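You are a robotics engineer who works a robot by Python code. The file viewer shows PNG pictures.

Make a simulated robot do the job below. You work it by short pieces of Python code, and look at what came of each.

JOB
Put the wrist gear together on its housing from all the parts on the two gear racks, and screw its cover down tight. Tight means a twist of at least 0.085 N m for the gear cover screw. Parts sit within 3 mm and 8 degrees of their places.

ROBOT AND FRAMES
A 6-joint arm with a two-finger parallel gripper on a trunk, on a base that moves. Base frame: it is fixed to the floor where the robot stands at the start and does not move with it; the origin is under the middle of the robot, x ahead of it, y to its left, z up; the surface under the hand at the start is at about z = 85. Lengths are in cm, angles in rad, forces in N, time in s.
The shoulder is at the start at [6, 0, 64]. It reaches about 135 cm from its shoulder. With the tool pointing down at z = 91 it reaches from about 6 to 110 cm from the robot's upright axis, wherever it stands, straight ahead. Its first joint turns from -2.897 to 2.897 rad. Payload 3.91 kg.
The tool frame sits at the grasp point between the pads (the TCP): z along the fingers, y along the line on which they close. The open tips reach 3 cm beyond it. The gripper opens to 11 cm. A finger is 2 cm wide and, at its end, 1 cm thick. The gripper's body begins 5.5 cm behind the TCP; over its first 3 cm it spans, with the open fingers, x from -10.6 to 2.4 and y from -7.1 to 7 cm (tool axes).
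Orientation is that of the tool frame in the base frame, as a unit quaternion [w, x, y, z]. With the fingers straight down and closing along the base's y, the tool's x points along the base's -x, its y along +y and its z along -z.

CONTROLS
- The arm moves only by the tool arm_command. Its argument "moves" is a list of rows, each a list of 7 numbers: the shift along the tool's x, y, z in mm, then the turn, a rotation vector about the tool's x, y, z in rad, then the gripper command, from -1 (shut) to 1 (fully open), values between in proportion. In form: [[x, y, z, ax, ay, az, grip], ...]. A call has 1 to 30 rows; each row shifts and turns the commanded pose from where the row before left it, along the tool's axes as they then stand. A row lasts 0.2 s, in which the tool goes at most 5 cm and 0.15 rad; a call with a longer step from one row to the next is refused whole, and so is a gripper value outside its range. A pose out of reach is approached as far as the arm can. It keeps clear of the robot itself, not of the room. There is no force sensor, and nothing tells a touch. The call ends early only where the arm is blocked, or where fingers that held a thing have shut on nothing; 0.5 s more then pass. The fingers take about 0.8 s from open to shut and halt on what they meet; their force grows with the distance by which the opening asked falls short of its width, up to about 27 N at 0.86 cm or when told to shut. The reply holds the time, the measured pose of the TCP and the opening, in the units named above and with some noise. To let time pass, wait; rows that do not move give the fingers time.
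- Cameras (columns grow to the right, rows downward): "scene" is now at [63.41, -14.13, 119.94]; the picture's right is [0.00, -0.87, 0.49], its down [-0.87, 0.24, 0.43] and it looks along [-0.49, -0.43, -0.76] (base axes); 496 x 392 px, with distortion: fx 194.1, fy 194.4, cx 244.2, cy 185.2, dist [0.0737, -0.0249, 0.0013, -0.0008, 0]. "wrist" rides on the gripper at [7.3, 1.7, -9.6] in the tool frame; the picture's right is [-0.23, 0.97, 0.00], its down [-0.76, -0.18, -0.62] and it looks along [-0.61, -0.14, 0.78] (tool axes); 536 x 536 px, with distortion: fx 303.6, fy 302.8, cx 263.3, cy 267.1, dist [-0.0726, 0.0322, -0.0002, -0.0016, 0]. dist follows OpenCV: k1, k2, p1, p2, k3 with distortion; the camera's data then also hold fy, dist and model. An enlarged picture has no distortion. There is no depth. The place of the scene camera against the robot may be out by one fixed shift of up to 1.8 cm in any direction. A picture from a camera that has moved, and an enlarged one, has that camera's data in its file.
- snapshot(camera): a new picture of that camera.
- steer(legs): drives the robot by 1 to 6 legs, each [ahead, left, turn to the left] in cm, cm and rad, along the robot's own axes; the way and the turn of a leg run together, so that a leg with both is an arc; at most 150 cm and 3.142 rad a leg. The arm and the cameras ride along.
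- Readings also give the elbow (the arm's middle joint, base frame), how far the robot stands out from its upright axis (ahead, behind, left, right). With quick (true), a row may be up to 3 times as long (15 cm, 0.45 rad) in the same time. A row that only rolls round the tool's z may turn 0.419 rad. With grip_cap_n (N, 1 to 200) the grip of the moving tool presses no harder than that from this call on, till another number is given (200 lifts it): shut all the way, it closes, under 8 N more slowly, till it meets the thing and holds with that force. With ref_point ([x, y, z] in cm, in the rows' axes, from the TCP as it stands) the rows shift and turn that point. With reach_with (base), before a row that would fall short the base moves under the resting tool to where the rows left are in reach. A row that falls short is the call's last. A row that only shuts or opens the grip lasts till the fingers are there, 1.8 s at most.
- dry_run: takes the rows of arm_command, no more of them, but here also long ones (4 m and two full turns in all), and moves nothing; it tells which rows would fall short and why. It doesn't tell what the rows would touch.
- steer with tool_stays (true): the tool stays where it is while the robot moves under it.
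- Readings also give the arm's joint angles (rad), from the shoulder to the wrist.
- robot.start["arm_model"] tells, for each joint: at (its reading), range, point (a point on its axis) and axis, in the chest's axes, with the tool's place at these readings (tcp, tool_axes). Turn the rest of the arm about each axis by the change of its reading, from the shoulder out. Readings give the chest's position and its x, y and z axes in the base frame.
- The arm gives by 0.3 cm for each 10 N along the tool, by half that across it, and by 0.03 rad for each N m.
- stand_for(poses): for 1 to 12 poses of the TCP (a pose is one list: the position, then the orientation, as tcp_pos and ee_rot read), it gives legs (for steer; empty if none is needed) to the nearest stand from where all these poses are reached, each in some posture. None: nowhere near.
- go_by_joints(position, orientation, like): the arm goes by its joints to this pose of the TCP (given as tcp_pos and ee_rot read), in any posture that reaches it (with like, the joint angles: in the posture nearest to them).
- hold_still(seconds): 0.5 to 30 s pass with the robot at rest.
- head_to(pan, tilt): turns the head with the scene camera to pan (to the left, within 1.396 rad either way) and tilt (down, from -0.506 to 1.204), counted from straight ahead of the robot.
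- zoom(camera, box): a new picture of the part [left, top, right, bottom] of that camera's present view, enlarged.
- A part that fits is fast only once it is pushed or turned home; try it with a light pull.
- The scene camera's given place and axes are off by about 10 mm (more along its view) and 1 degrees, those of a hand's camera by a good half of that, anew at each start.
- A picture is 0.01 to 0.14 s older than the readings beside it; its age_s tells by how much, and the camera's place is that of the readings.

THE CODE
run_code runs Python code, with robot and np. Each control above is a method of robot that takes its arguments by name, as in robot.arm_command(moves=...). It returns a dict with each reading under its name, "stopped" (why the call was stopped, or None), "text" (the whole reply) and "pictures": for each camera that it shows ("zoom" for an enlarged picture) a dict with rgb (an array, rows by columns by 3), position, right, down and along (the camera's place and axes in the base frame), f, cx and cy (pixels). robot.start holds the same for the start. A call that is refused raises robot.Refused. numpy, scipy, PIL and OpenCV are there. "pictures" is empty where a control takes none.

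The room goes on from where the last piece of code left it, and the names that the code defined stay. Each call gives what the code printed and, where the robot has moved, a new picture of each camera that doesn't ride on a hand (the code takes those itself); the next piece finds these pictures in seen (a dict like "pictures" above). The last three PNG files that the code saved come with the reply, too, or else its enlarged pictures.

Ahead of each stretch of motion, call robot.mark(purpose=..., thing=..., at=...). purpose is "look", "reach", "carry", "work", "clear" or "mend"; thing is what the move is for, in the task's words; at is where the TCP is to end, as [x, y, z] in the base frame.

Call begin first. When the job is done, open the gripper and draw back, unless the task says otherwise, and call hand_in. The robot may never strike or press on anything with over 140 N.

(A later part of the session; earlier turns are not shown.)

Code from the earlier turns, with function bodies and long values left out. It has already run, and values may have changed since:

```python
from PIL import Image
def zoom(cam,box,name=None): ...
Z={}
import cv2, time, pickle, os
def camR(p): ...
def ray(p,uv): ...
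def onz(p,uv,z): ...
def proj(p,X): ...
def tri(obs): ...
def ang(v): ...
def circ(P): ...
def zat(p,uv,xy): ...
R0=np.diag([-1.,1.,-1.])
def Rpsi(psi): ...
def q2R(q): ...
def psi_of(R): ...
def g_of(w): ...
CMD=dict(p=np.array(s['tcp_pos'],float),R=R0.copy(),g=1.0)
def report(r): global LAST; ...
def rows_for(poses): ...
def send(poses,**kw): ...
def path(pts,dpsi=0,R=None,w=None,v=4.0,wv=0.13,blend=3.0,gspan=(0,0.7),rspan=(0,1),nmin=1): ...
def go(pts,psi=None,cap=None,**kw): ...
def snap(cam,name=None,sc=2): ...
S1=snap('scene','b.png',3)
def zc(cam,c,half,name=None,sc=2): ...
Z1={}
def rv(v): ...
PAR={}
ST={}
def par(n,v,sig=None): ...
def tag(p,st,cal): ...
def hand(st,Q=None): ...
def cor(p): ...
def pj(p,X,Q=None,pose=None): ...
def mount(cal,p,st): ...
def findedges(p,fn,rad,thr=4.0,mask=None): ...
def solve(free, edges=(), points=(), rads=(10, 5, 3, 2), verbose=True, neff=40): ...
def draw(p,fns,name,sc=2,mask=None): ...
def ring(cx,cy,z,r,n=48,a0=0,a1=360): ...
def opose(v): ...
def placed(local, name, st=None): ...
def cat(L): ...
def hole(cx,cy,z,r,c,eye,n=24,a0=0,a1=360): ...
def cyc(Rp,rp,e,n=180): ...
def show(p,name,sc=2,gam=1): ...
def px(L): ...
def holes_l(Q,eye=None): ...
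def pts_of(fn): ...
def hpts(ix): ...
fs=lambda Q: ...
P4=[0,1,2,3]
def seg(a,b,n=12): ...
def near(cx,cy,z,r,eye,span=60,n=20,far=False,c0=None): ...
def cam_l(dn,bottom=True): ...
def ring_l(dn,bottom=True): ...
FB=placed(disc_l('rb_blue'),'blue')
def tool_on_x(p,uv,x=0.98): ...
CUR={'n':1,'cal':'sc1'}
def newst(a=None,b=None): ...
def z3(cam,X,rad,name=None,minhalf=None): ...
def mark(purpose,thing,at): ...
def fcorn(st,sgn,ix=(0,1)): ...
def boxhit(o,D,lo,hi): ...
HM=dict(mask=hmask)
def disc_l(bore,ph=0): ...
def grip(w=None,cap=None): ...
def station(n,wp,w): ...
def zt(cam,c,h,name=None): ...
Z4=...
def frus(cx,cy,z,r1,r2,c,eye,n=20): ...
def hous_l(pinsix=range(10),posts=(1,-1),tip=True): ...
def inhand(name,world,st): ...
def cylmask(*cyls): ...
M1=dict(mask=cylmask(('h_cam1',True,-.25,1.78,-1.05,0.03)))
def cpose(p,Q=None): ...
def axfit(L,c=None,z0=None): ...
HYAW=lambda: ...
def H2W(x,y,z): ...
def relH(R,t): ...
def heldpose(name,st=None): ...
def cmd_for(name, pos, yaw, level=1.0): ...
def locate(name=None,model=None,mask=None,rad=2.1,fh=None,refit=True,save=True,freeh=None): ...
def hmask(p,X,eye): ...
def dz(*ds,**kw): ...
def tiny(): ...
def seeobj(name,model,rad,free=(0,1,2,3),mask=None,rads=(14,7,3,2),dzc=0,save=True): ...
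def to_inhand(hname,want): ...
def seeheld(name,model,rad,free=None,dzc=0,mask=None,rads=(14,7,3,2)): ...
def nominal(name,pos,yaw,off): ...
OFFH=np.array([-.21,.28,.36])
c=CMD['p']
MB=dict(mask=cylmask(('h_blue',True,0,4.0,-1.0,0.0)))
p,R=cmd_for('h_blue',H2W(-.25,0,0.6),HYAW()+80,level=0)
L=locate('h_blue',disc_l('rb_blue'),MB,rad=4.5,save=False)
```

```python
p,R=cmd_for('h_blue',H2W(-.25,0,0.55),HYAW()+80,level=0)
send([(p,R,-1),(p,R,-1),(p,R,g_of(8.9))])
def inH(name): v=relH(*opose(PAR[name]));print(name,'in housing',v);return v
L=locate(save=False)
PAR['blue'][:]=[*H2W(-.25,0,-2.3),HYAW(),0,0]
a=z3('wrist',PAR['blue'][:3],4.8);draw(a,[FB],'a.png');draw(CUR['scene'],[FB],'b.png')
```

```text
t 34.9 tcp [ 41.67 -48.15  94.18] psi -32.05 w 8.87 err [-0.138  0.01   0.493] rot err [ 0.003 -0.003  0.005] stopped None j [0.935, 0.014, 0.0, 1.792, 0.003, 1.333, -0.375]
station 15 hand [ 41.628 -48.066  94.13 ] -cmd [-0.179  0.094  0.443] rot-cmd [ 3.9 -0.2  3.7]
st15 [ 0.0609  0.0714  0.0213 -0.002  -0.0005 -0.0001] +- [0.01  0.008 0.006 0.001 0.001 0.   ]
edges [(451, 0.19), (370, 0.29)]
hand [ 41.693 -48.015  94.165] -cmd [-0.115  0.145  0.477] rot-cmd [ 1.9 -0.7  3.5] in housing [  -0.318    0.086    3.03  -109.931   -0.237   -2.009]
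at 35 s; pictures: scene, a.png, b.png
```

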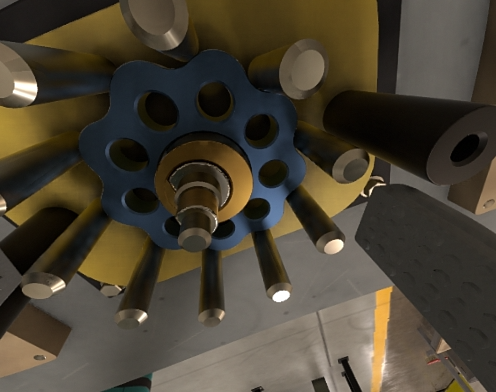

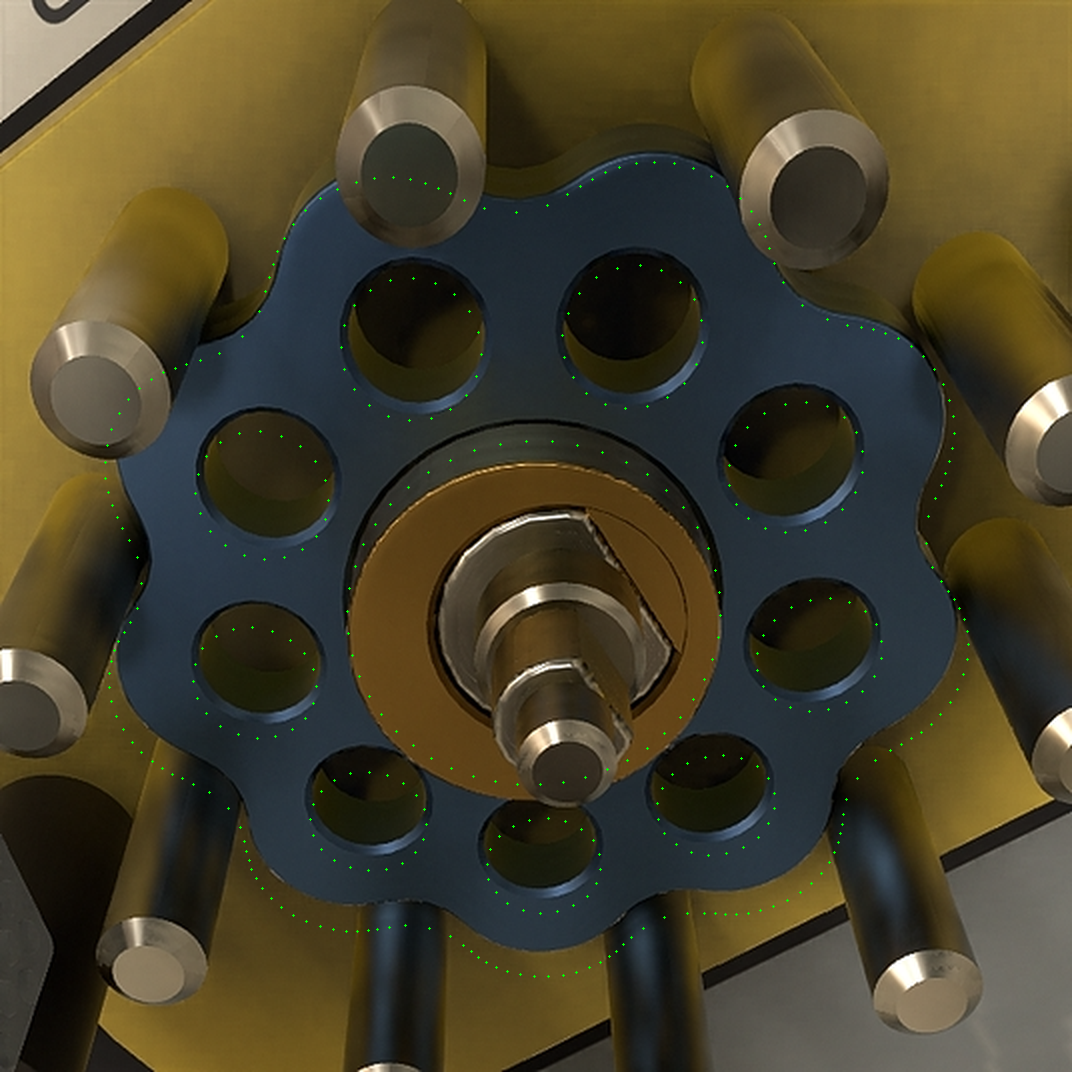

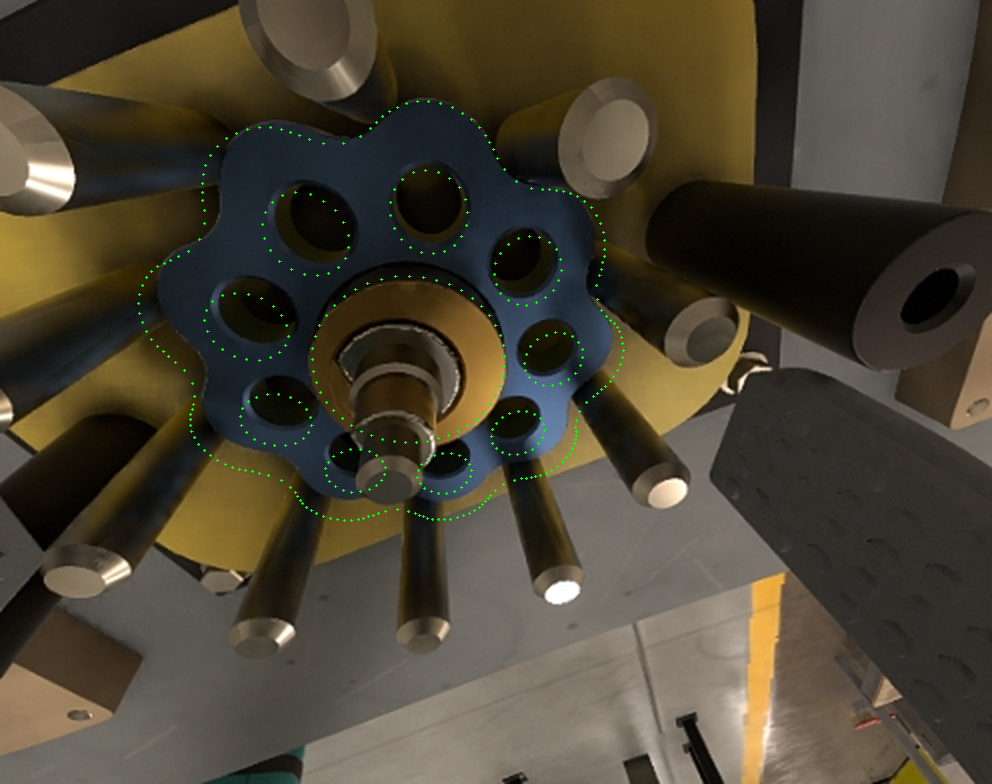

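```python
PAR['blue'][:]=[*H2W(-.25,0,-2.8),HYAW(),0,0]
b=z3('scene',PAR['blue'][:3],4.6)
solve(['blue'],[(a,FB,HM),(b,FB,HM)],rads=(12,6,3,2));inH('blue')
PAR['cam1'][:]=[*H2W(0,0,-2.02),HYAW(),0,0];F1=placed(cam_l('d1',False),'cam1')
solve([('cam1',P4)],[(a,F1,HM),(b,F1,HM)],rads=(6,3,2));inH('cam1')
par('floor',[-3.75])
def floor_l(Q,eye):
    L=[]
    for k in range(10):
        c=4.41*np.array([np.cos(k*np.pi/5),np.sin(k*np.pi/5)])
        if c@eye[:2]>0.5*4.41*np.linalg.norm(eye[:2]): L.append(near(c[0],c[1],Q['floor'][0],.5,eye,50,10,c0=c))
    for sg in (1,-1): L.append(near(sg*6.42,0,Q['floor'][0],.9,eye,50,16,c0=np.array([sg*6.42,0])))
    return cat(L)
FF=placed(floor_l,'hous');solve(['floor'],[(L['zw'],FF,HM),(CUR['scene'],FF,HM)],rads=(6,3,2))
par('dth',[1.0])
def dbot(Q,eye):
    X,T=cyc(*Q['disc'][:3]);N=np.c_[T[:,1],-T[:,0],0*T[:,0]];v=eye-X;v/=np.linalg.norm(v,axis=1,keepdims=True);k=(v*N).sum(1)>.15
    return X[k]-[0,0,Q['dth'][0]],T[k]
solve(['dth'],[(Z1['blue'],lambda Q,eye:placed(dbot,'b0')(Q,eye))]) if par('b0',[56.1434,-11.4495,88.7196,166.69,0,0]) is None else 0
draw(a,[FB,F1,FF,placed(dbot,'blue')],'a.png');show(b,'b.png',gam=.7)
```

```text
blue [ 41.8251 -47.9945  88.3162  77.1729   0.0008  -0.0008] +- [0.002 0.002 0.004 0.049 0.002 0.002]
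edges [(364, 0.28), (365, 0.34)]
blue in housing [-0.27  -0.039 -2.818 -0.604 -0.641 -0.974]
cam1 [ 41.8683 -47.7399  89.0883  77.9979   0.       0.    ] +- [0.003 0.002 0.005 0.423]
edges [(114, 0.45), (101, 0.43)]
cam1 in housing [-0.012 -0.028 -2.046  0.221 -0.     0.   ]
floor [-3.7892] +- [0.006]
edges [(60, 0.19), (51, 0.19)]
dth [0.975] +- [0.003]
edges [(60, 0.17)]
at 35 s; pictures: a.png, b.png
```

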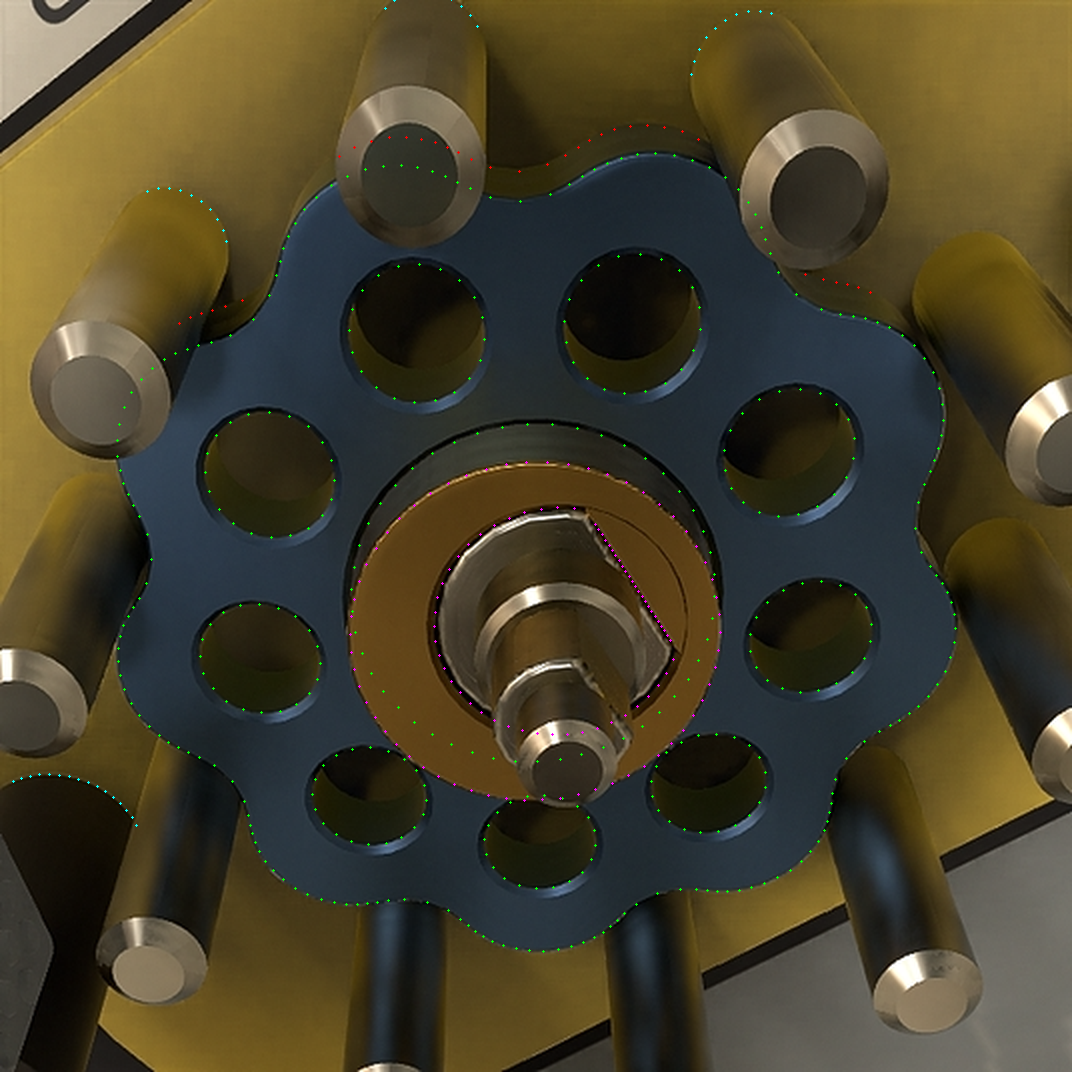

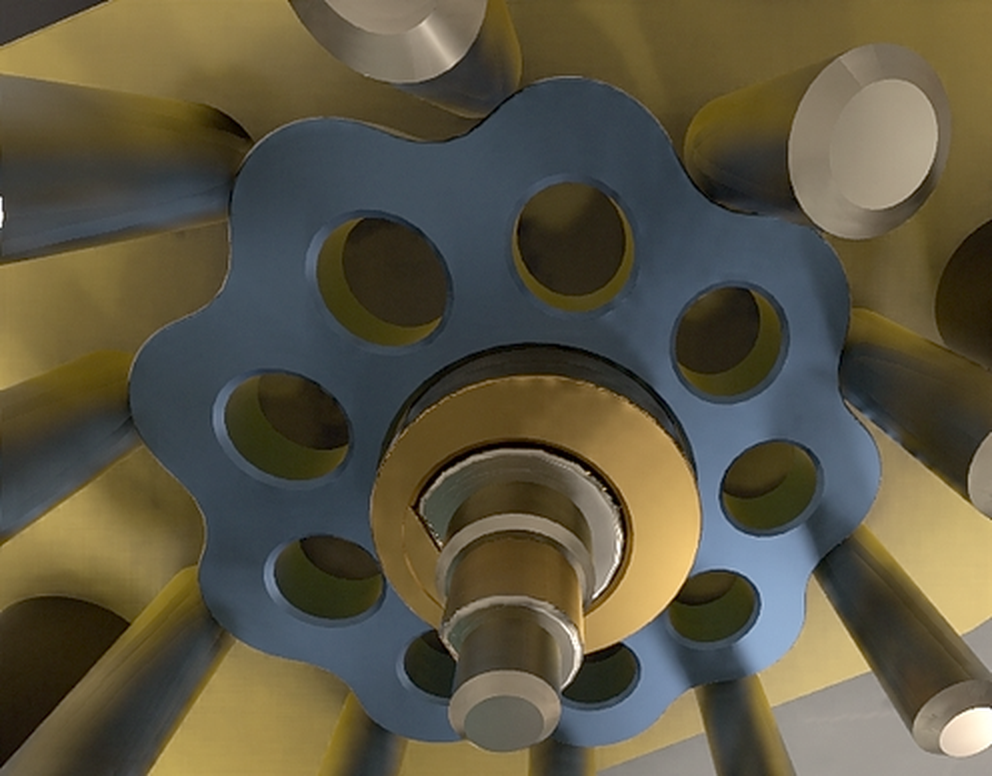

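```python
show(Z4['wbe'],'a.png');show(Z4['sbe'],'b.png');show(Z4['wcv'],'c.png')
```

```text
at 35 s; pictures: a.png, b.png, c.png
```

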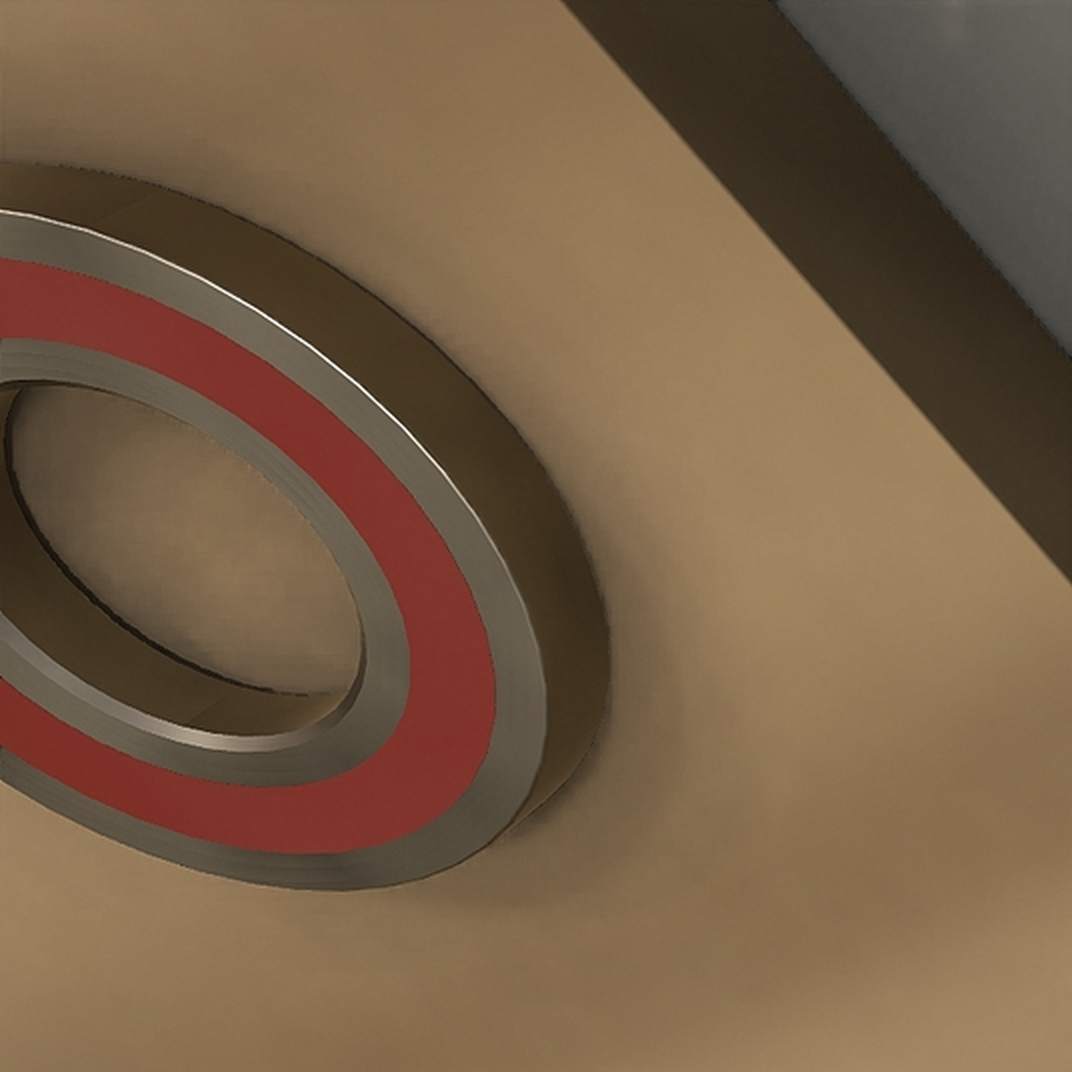

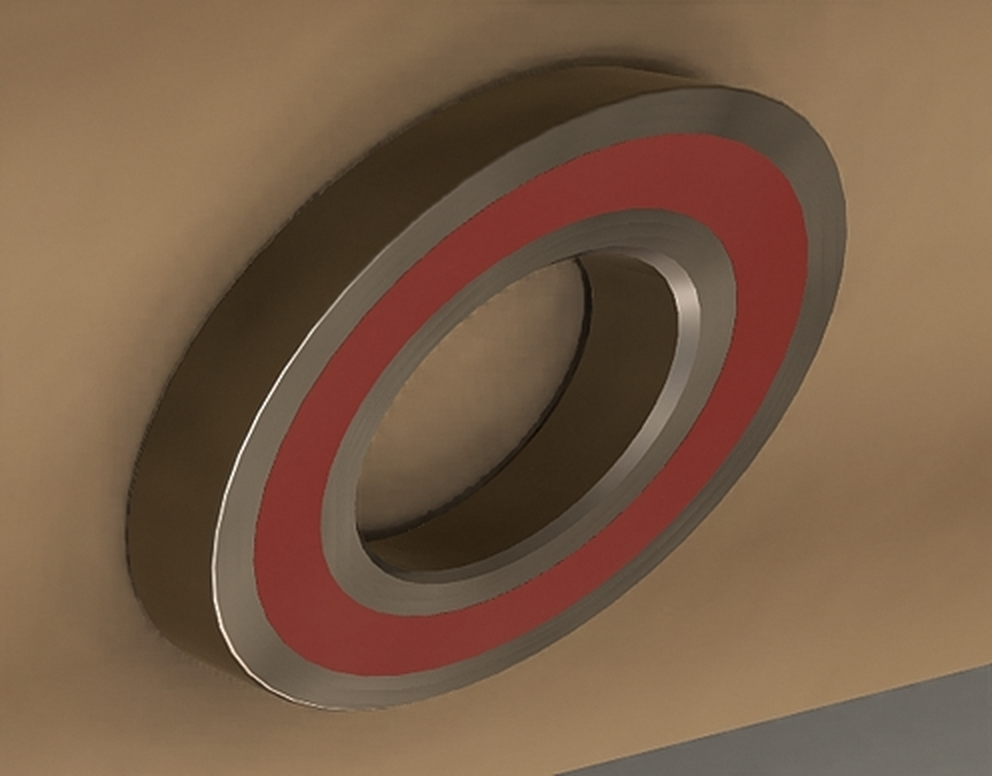

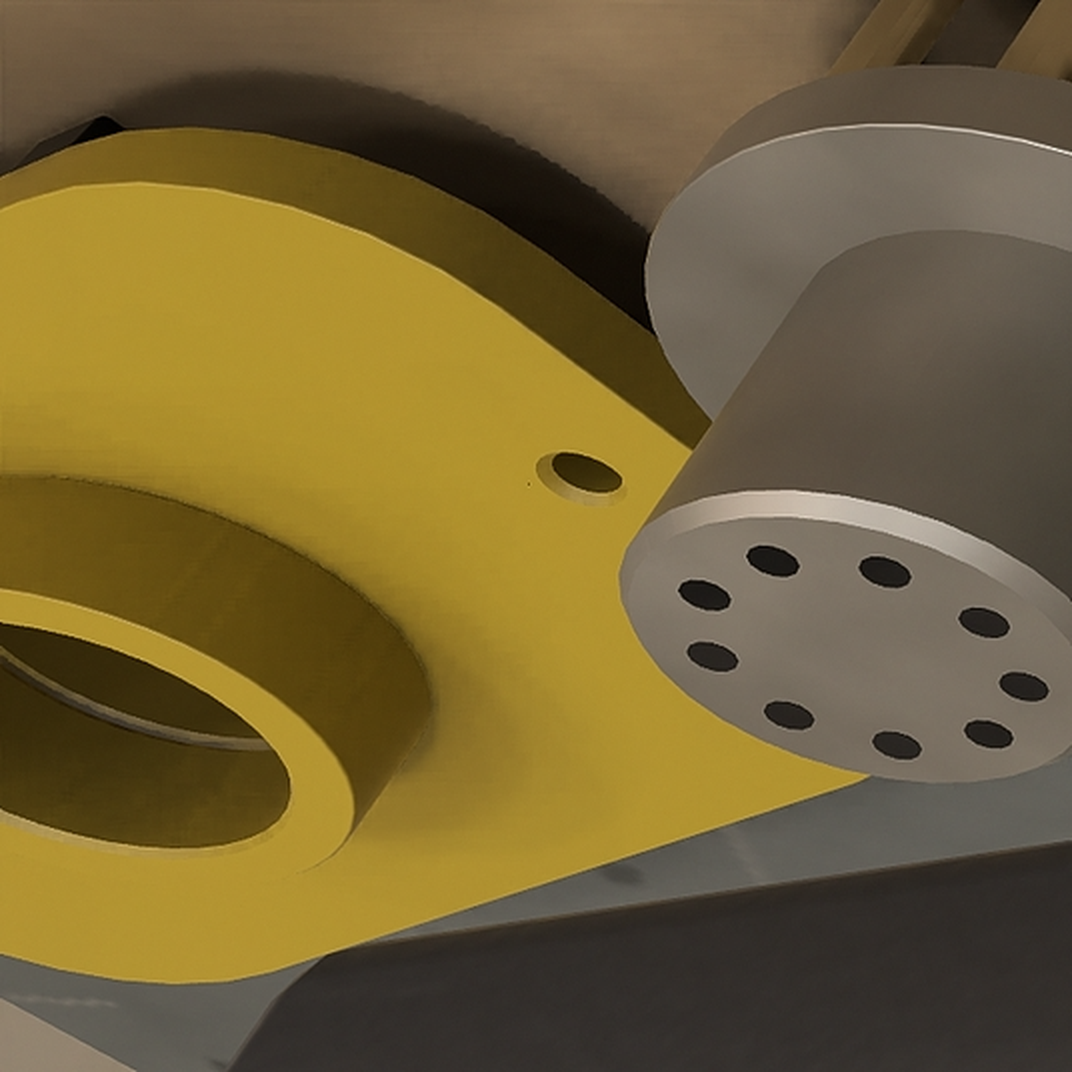

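```python
X=tri([(cor(Z4['wbe']),px([178,565])),(cor(Z4['sbe']),px([532,413]))]);print(X)
par('bear',[*X[0],0,0,0]);par('db',[2.6,1.33,.8,.08,1.68,2.27])
def bear_l(Q,eye):
    R,rb,h,c,r1,r2=Q['db'];return cat([ring(0,0,0,R-.02,40)[:2],hole(0,0,0,rb,c,eye,30),ring(0,0,0.005,r1,50)[:2],ring(0,0,0.005,r2,60)[:2],near(0,0,-h,R,eye)])
FBE=placed(bear_l,'bear');solve([('bear',[0,1,2]),('db',[0,1,2,4,5])],[(Z4['wbe'],FBE),(Z4['sbe'],FBE)],rads=(12,6,3,2))
# flange
dots=px([(287,749),(400,761),(501,811),(541,876),(505,924),(412,935),(303,906),(226,845),(218,784)])
dots0=px([(520,484),(547,447),(575,431),(590,442),(585,476),(565,516),(537,543),(513,547),(507,524)])
X=tri([(cor(Z4['wfl']),dots.mean(0)),(cor(Z['r0']),dots0.mean(0))]);print('flange top',X);fc=X[0]
P=onz(cor(Z4['wfl']),dots,fc[2]);fc=P.mean(0);print(np.linalg.norm(P-fc,axis=1),[round(ang(x),1) for x in P-fc])
w_=Z4['wfl'];s_=Z['r0']
print('hub top',axfit([(w_,[(132,770),(636,885),(290,678),(480,972)])],fc))
print('hub base',axfit([(w_,[(480,414),(770,610),(340,455),(660,470)])],fc,fc[2]-3))
print('plate top',axfit([(w_,[(158,460),(400,308),(912,630),(720,785),(750,412)])],fc,fc[2]-3))
print('plate bottom',axfit([(w_,[(450,248),(943,570),(750,325),(250,305)])],fc,fc[2]-4))
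P=onz(cor(w_),px([(470,143),(645,117),(841,186),(958,319)]),86.73);print(np.linalg.norm((P-fc)[:,:2],axis=1),[round(ang(x),1) for x in P-fc])
# lobe chord grasp
Xc,Tc=cyc(4.41,0.555,.25,3600);Xc=Xc@rv([0,0,np.radians(-.6)]).T+[-.27,-.039,0]
for sg in (1,-1):
    k=(Xc[:,0]<-1.5)&(Xc[:,0]>-3);i=np.argmax(np.where(k,sg*Xc[:,1],-9));print('lobe top',Xc[i])
    for xe in (-1.9,-2.0,-2.1,-2.2,-2.3):
        i=np.argmin(np.where(sg*Xc[:,1]>0,abs(Xc[:,0]-xe),9));print(xe,Xc[i],ang([Tc[i,1],-Tc[i,0]]))
im=np.full((1000,1000,3),255,np.uint8);S_=lambda P:np.round(np.array(P)[...,:2]*[65,-65]+500).astype(np.int32)
cv2.fillPoly(im,[S_(Xc)],(120,150,220))
for k in range(10): cv2.circle(im,tuple(map(int,S_(4.41*np.array([np.cos(k*np.pi/5),np.sin(k*np.pi/5)])))),33,(90,90,90),-1)
for sg in (1,-1):
    cv2.circle(im,tuple(map(int,S_([sg*6.42,0]))),58,(0,0,0),-1)
    cv2.polylines(im,[S_([[-2,sg*3.62],[-4,sg*3.62],[-4,sg*4.62],[-2,sg*4.62]])],True,(255,0,0),2)
Image.fromarray(im).save('a.png')
```

```text
(array([ 31.852, -66.209,  87.574]), [0.097, 0.097])
bear [ 31.7244 -66.3492  87.5347   0.       0.       0.    ] +- [0.003 0.005 0.004]
db [2.6104 1.3271 0.7927 0.08   1.6953 2.2555] +- [0.003 0.003 0.006 0.002 0.002]
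edges [(137, 0.13), (198, 0.22)]
flange top (array([ 43.599, -70.767,  93.343]), [0.035, 0.035])
[1.299 1.287 1.303 1.3   1.295 1.292 1.311 1.292 1.296] [154.1, 114.2, 74.3, 34.2, -5.7, -45.9, -85.6, -126.3, -165.6]
hub top r 2.004 z 93.206 (rel -0.138) res 0.029
hub base r 1.966 z 90.222 (rel -3.121) res 0.016
plate top r 3.269 z 90.239 (rel -3.104) res 0.018
plate bottom r 3.272 z 89.451 (rel -3.892) res 0.021
[2.602 2.439 2.426 2.524] [179.9, 137.3, 92.8, 47.4]
lobe top [-1.776  3.673  0.   ]
-1.9 [-1.901  3.665  0.   ] 97.81700360084011
-2.0 [-2.003  3.647  0.   ] 103.54594334982082
-2.1 [-2.098  3.62   0.   ] 108.97614792701174
-2.2 [-2.2   3.58  0.  ] 114.89671408000395
-2.3 [-2.299  3.529  0.   ] 120.85121120239167
lobe top [-1.827 -3.719  0.   ]
-1.9 [-1.901 -3.717  0.   ] -93.44046349847164
-2.0 [-2.    -3.705  0.   ] -99.0315353790663
-2.1 [-2.101 -3.682  0.   ] -104.7912745927708
-2.2 [-2.204 -3.648  0.   ] -110.6618898207273
-2.3 [-2.297 -3.607  0.   ] -116.17118960927824
at 35 s; pictures: a.png
```

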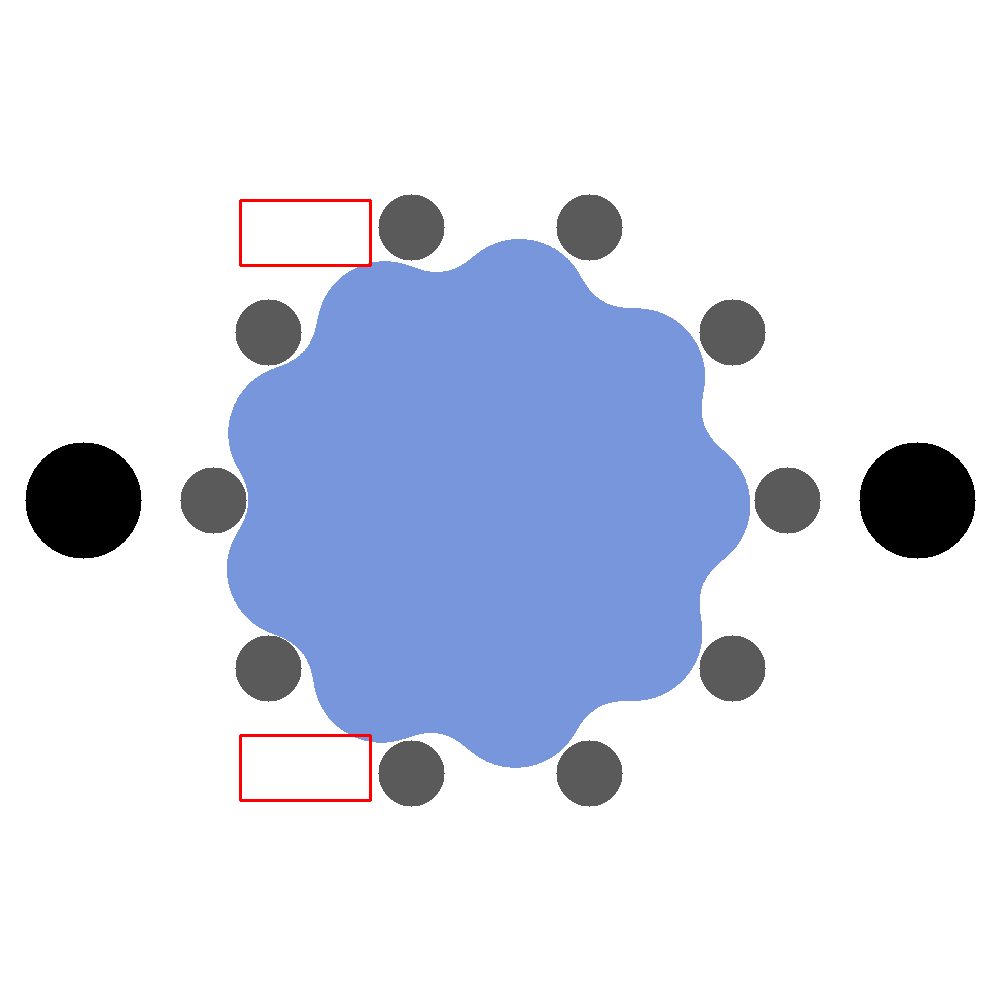

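```python
Xc,Tc=cyc(4.41,0.555,.25,1800);Xc=Xc[:,:2]+[-.25,0];Nc=np.c_[Tc[:,1],-Tc[:,0]]
PINS=np.r_[[[4.41*np.cos(k*np.pi/5),4.41*np.sin(k*np.pi/5),.5] for k in range(10)],[[6.42,0,.9],[-6.42,0,.9]]]
def evalg(th,off,op=0.25):
    v=np.array([np.cos(np.radians(th)),np.sin(np.radians(th))]);u=np.array([v[1],-v[0]])
    a=Xc@u-off;b=Xc@v;pa=PINS[:,:2]@u-off;pb=PINS[:,:2]@v;k=abs(a)<=1;out=[];cl=9
    for sg in (1,-1):
        i=np.argmax(np.where(k,sg*b,-9));y0=sg*b[i]
        d=np.hypot(np.maximum(abs(pa)-1,0),np.maximum(np.maximum(y0-sg*pb,sg*pb-y0-1.5-op),0))-PINS[:,2];cl=min(cl,d.min());out.append(i)
    i,j=out;ln=(Xc[i]-Xc[j]);ln/=np.linalg.norm(ln)
    angs=np.degrees(np.arccos(np.clip([Nc[i]@ln,-Nc[j]@ln],-1,1)));r=Xc[i]-[-.25,0];com=abs(r[0]*ln[1]-r[1]*ln[0])
    return cl,angs.max(),com,a[i],a[j],b[i],b[j]
res=np.array([(th,off,*evalg(th,off)) for th in np.arange(0,90.1,1.0) for off in np.arange(-3.6,3.6,.04)])
for m in (0.0,0.04,0.08,0.12):
    k=res[(res[:,2]>m)];k=k[np.argsort(k[:,3]+5*k[:,4])];print('margin',m);seen_=set()
    for r_ in k:
        if r_[0]//4 not in seen_ and len(seen_)<7: seen_.add(r_[0]//4);print(r_)
```

```text
margin 0.0
[90.    -2.88   0.017  5.812  1.634  0.996  0.996  3.691 -3.691]
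[54.    -2.88   0.017 19.452  1.699  0.995  0.963  3.591 -3.73 ]
[87.    -3.12   0.04  27.882  1.88   0.989  0.993  3.577 -3.663]
[56.    -3.04   0.032 34.215  1.837  0.998  0.994  3.518 -3.661]
[14.    -3.16   0.008 46.913  2.105  0.991  0.998  3.219 -3.749]
[11.    -3.4    0.036 56.34   2.354  0.998  0.998  3.011 -3.567]
margin 0.04
[90.    -2.92   0.057  8.221  1.677  0.993  0.993  3.686 -3.686]
[54.    -2.92   0.057 21.75   1.727  0.991  0.99   3.575 -3.73 ]
[87.    -3.16   0.08  30.445  1.922  0.986  0.991  3.567 -3.64 ]
[56.    -3.08   0.072 37.478  1.881  0.988  0.996  3.482 -3.659]
[14.    -3.2    0.048 50.173  2.145  0.993  0.995  3.176 -3.731]
margin 0.08
[90.    -2.96   0.097 10.663  1.72   0.99   0.99   3.679 -3.679]
[54.    -2.96   0.097 24.261  1.768  0.987  0.992  3.556 -3.729]
[87.    -3.2    0.12  32.902  1.956  0.997  0.991  3.559 -3.615]
[56.    -3.12   0.112 40.005  1.918  0.992  0.997  3.454 -3.655]
[14.    -3.24   0.088 53.39   2.184  0.999  0.993  3.133 -3.71 ]
margin 0.12
[90.    -3.     0.137 13.132  1.764  0.986  0.986  3.669 -3.669]
[54.    -3.     0.137 26.049  1.803  0.998  0.992  3.543 -3.726]
[87.    -3.24   0.16  35.478  1.998  0.994  0.992  3.545 -3.589]
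[56.    -3.16   0.152 42.534  1.955  0.999  0.996  3.424 -3.65 ]
[14.    -3.28   0.128 57.928  2.227  0.994  0.991  3.067 -3.688]
at 35 s; pictures: none, as the robot has not moved
```

```python
def W2H(X): R,t=opose(PAR['hous']);return (np.array(X).reshape(-1,3)-t)@R
W4,S4=ST[4]['W'],ST[4]['S']
p3=lambda L:(np.array(L,float)+.5)/3-.5
print('spot',tri([(cor(W4),px([828,93])),(cor(Z['h0']),px([88,477])),(cor(Z1['s_h']),px([68,487]))]))
c=onz(cor(Z['r1']),px([120,542]),86.73)[0];print('rackB corner',c,W2H(c),zat(cor(Z['r1']),px([63,503]),c[:2]))
print('table edge',W2H(onz(cor(S1),p3([(0,940),(400,840),(840,730),(1280,632)]),84.75)))
print('plate',W2H(onz(cor(W4),px([(222,234),(822,347)]),85.55)))
print('rackA',W2H(onz(cor(S1),p3([(888,586)]),86.73)),W2H(onz(cor(W4),px([(968,421)]),86.73)))
K=onz(cor(Z['drv']),px([(172,207),(76,460),(215,502)]),84.75);print('key base',K,W2H(K))
print('screws',onz(cor(Z['r1']),px([(620,335),(722,330)]),86.73))
```

```text
spot (array([ 42.44 , -35.96 ,  85.001]), [0.029, 0.031, 0.017])
rackB corner [ 28.165 -60.715  86.73 ] [[-15.594  10.618  -4.404]] (np.float64(84.87654998435158), np.float64(0.07181287628037424))
table edge [[ 44.379  20.108  -6.384]
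 [ 34.46   20.173  -6.384]
 [ 12.37   20.291  -6.384]
 [-51.128  20.579  -6.384]]
plate [[-9.946  6.936 -5.584]
 [ 9.941 -6.906 -5.584]]
rackA [[14.846  9.503 -4.404]] [[ 15.122 -12.287  -4.404]]
key base [[ 61.474 -63.242  84.75 ]
 [ 56.642 -62.233  84.75 ]
 [ 55.494 -67.544  84.75 ]] [[-11.012 -22.471  -6.384]
 [-11.049 -17.535  -6.384]
 [-16.482 -17.537  -6.384]]
screws [[ 28.957 -80.358  86.73 ]
 [ 27.717 -85.787  86.73 ]]
at 35 s; pictures: none, as the robot has not moved
```

```python
TZ=84.93
def hand_to(pos): return CMD['p']+np.array(pos)-hand(CUR['n'])[1]
tg=hand_to(H2W(-.26,-.03,0.33))
mark('mend','lower eccentric cam',tg)
p=CMD['p'];R=CMD['R'];g=g_of(4.3)
send([(p+[0,0,.3],R,CMD['g']),(p+[0,0,.45],R,g_of(7)),(p+[0,0,.45],R,g_of(5)),(p+[0,0,.4],R,g),(p+[0,0,.3],R,g)]+[(tg+[0,0,d],R,g) for d in (2.7,2.0,1.2,.5,.15,0)])
L=locate(save=False);tiny()
```

```text
t 38.2 tcp [ 41.78 -48.13  91.32] psi -32.05 w 4.26 err [-0.153 -0.002  0.333] rot err [0.003 0.003 0.005] stopped None j [0.934, 0.024, 0.0, 1.833, 0.0, 1.286, -0.372]
station 16 hand [ 41.935 -48.105  91.451] -cmd [0.002 0.023 0.465] rot-cmd [4.4 2.9 4.8]
st16 [-0.054   0.0828 -0.0544 -0.0017  0.0015 -0.0004] +- [0.009 0.007 0.007 0.001 0.001 0.   ]
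edges [(325, 0.21), (41, 0.2)]
hand [ 41.864 -48.041  91.398] -cmd [-0.069  0.087  0.412] rot-cmd [2.7 4.3 4.3] in housing [  -0.308   -0.087    0.264 -109.884    4.809   -1.739]
at 38 s; pictures: scene, t.png
```

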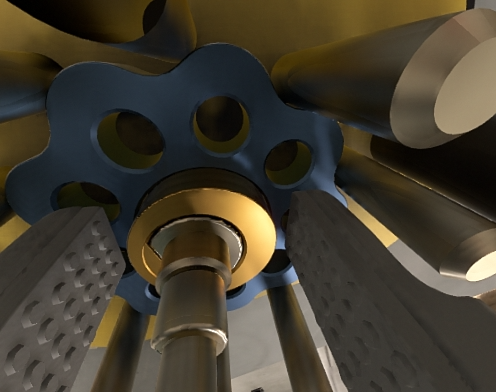

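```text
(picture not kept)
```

```python
inhand('h_cam1','cam1',CUR['n']);print(PAR['h_cam1'])
grip(cap=15)
tg=H2W(7,11.5,0);tg[2]=TZ+3.31;tg-=[-.1,.15,.38]
mark('mend','lower eccentric cam',tg)
p=CMD['p'].copy()
up=[(p+[0,0,d],CMD['R'],-1.0) for d in (.2,.6,1.2,2.2,3.4)]
def chain(first,*a,**kw):
    sv=dict(CMD);CMD.update(p=first[-1][0],R=first[-1][1],g=first[-1][2]);out=path(*a,**kw);CMD.update(sv);return first+out
send(chain(up,[[p[0],p[1],97],[tg[0],tg[1],97],tg],R=Rpsi(-67),blend=2,v=3,rspan=(.1,.8)))
L=locate('h_cam1',cam_l('d1'),M1)
print(heldpose('h_cam1')[1])
```

```text
[ -0.145   0.257  -2.311 110.105   0.     -0.005]
t 39.1 tcp [ 41.75 -48.1   91.32] psi -32.05 w 3.33 err [-0.183  0.028  0.333] rot err [0.002 0.001 0.005] stopped None j [0.934, 0.024, 0.0, 1.834, 0.0, 1.285, -0.372]
t 43.3 tcp [ 32.12 -38.51  88.15] psi -66.84 w 3.32 err [-0.067  0.086  0.29 ] rot err [ 0.002 -0.004  0.003] stopped None j [0.979, -0.19, 0.0, 2.108, 0.003, 1.223, 0.187]
station 17 hand [ 32.043 -38.387  88.208] -cmd [-0.144  0.209  0.348] rot-cmd [ 3.5 -2.8  2.4]
h_cam1 [ -0.1263   0.245   -2.2806 109.8813  -0.0106   0.001 ] +- [0.001 0.001 0.001 0.172 0.002 0.001]
edges [(127, 0.25), (124, 0.47)]
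st17 [0. 0. 0. 0. 0. 0.] +- [0.05  0.05  0.05  0.001 0.001 0.001]
edges []
hand [ 32.043 -38.387  88.208] -cmd [-0.144  0.209  0.348] rot-cmd [ 3.5 -2.8  2.4] in housing [   7.048   11.555   -2.926 -144.637   -2.024   -4.024]
PART in housing [  7.302  11.424  -5.206 -34.754   7.226   1.332]
[ 32.225 -38.167  85.929]
at 43 s; pictures: scene, a.png, b.png, c.png
```

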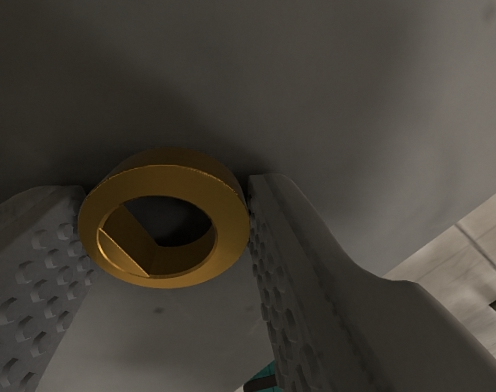

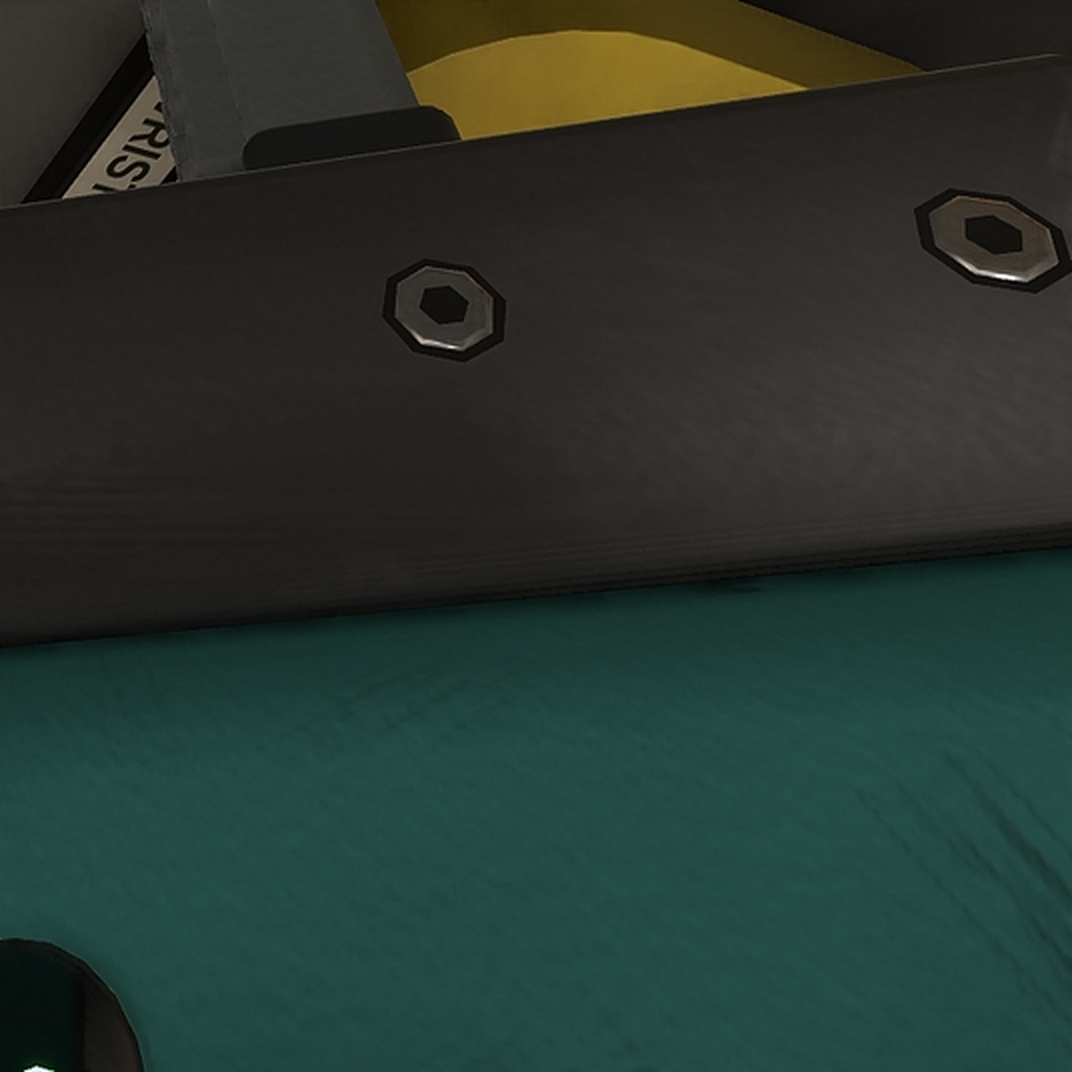

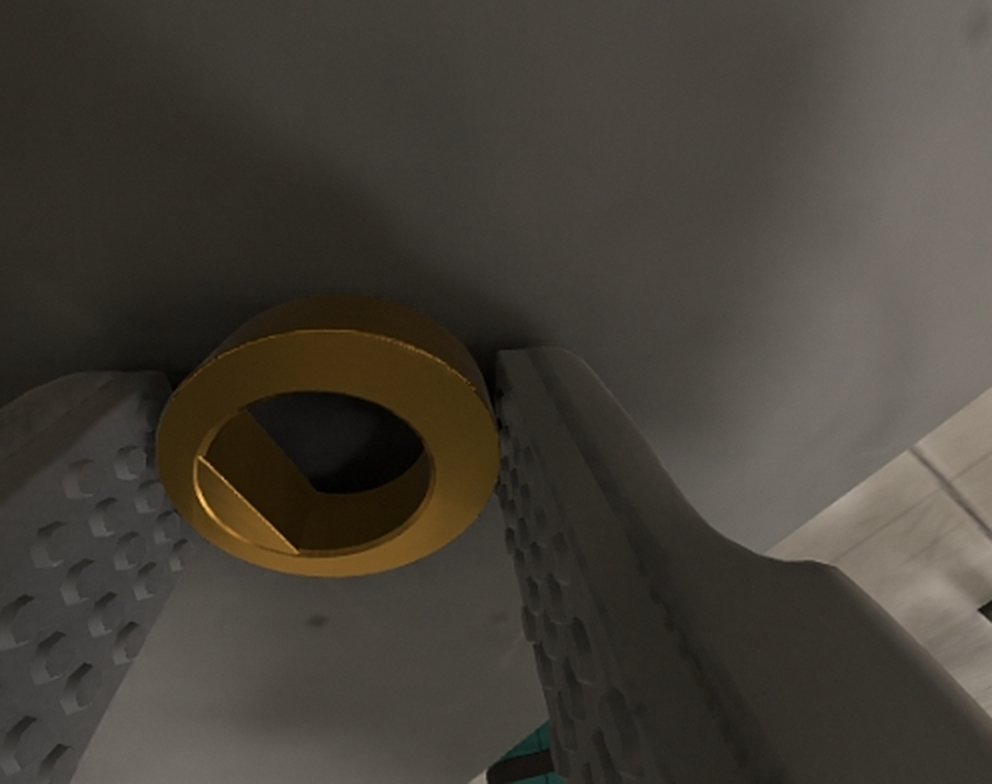

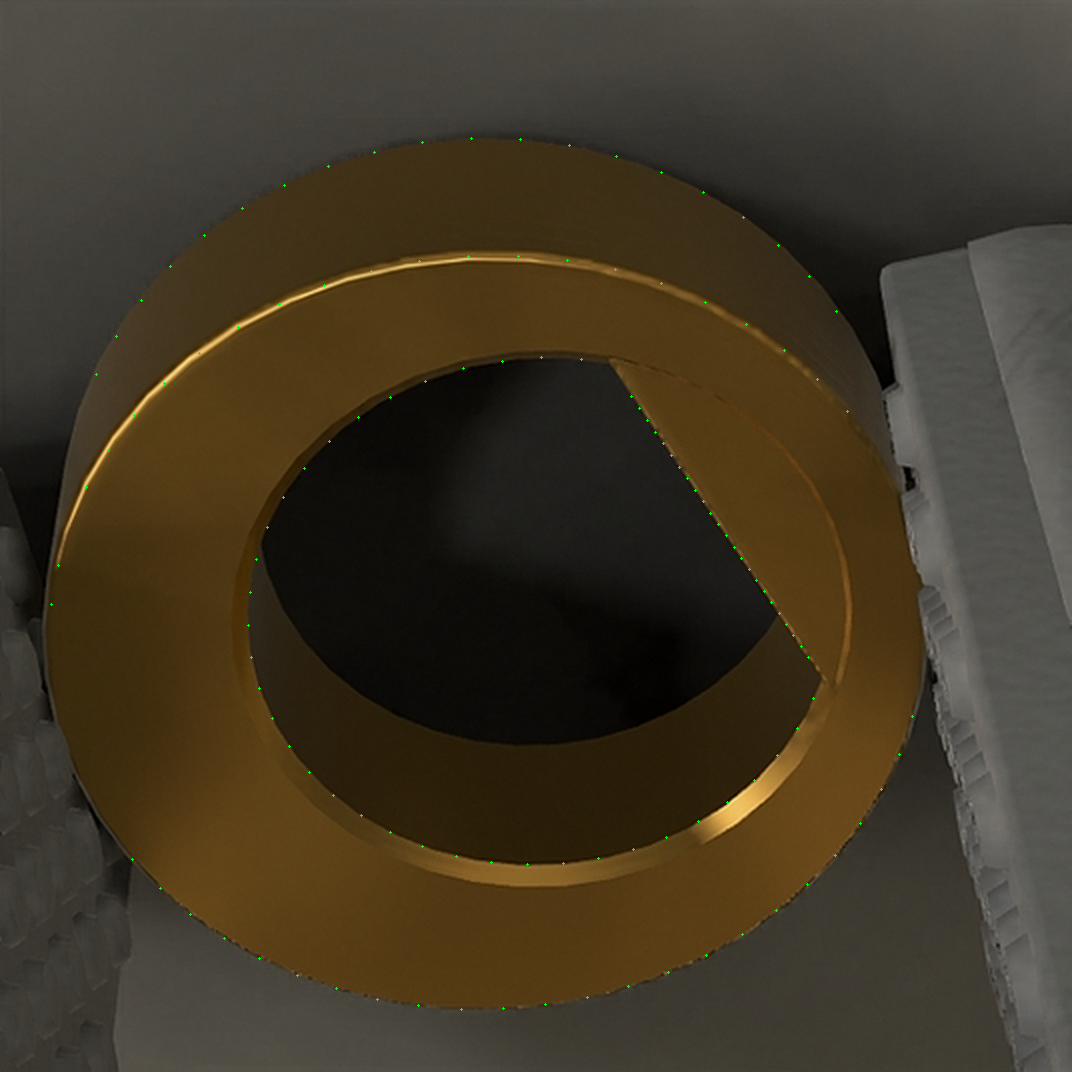

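```python
def setworld(name):
    R,t=heldpose('h_'+name);PAR[name][:]=[*t,np.degrees(np.arctan2(R[1,0],R[0,0])),0,0]
setworld('cam1')
grip(4.6)
OFFH=np.array([-.1,.13,.4])
tg=H2W(-2.98,-.02,3.5)-OFFH
mark('mend','blue disc',tg-[0,0,4.1])
p=CMD['p'];go([[p[0],p[1],96.5],[tg[0],tg[1],96.5],tg],R=Rpsi(HYAW()-180),w=8.2,blend=1.5,v=3,rspan=(.2,.85),gspan=(.1,.6))
L=locate()
```

```text
t 43.9 tcp [ 32.06 -38.31  88.08] psi -66.84 w 4.63 err [-0.127  0.286  0.22 ] rot err [ 0.002 -0.001  0.003] stopped None j [0.977, -0.19, 0.0, 2.11, 0.003, 1.223, 0.19]
t 46.8 tcp [ 41.38 -50.9   94.54] psi -102.18 w 8.22 err [ 0.047 -0.131  0.306] rot err [ 0.001 -0.002  0.001] stopped None j [0.967, 0.044, 0.0, 1.754, 0.003, 1.342, 0.819]
station 18 hand [ 41.285 -50.803  94.538] -cmd [-0.048 -0.035  0.304] rot-cmd [ 2.3 -2.   0.3]
st18 [ 0.0209  0.1883 -0.0333 -0.0008  0.0016 -0.0006] +- [0.01  0.009 0.004 0.001 0.001 0.   ]
edges [(459, 0.16), (379, 0.34)]
hand [ 41.285 -50.621  94.515] -cmd [-0.047  0.148  0.281] rot-cmd [ 1.5 -0.4 -0.4] in housing [ -2.951  -0.068   3.381 179.979  -0.068  -1.566]
at 47 s; pictures: scene, a.png, b.png
```

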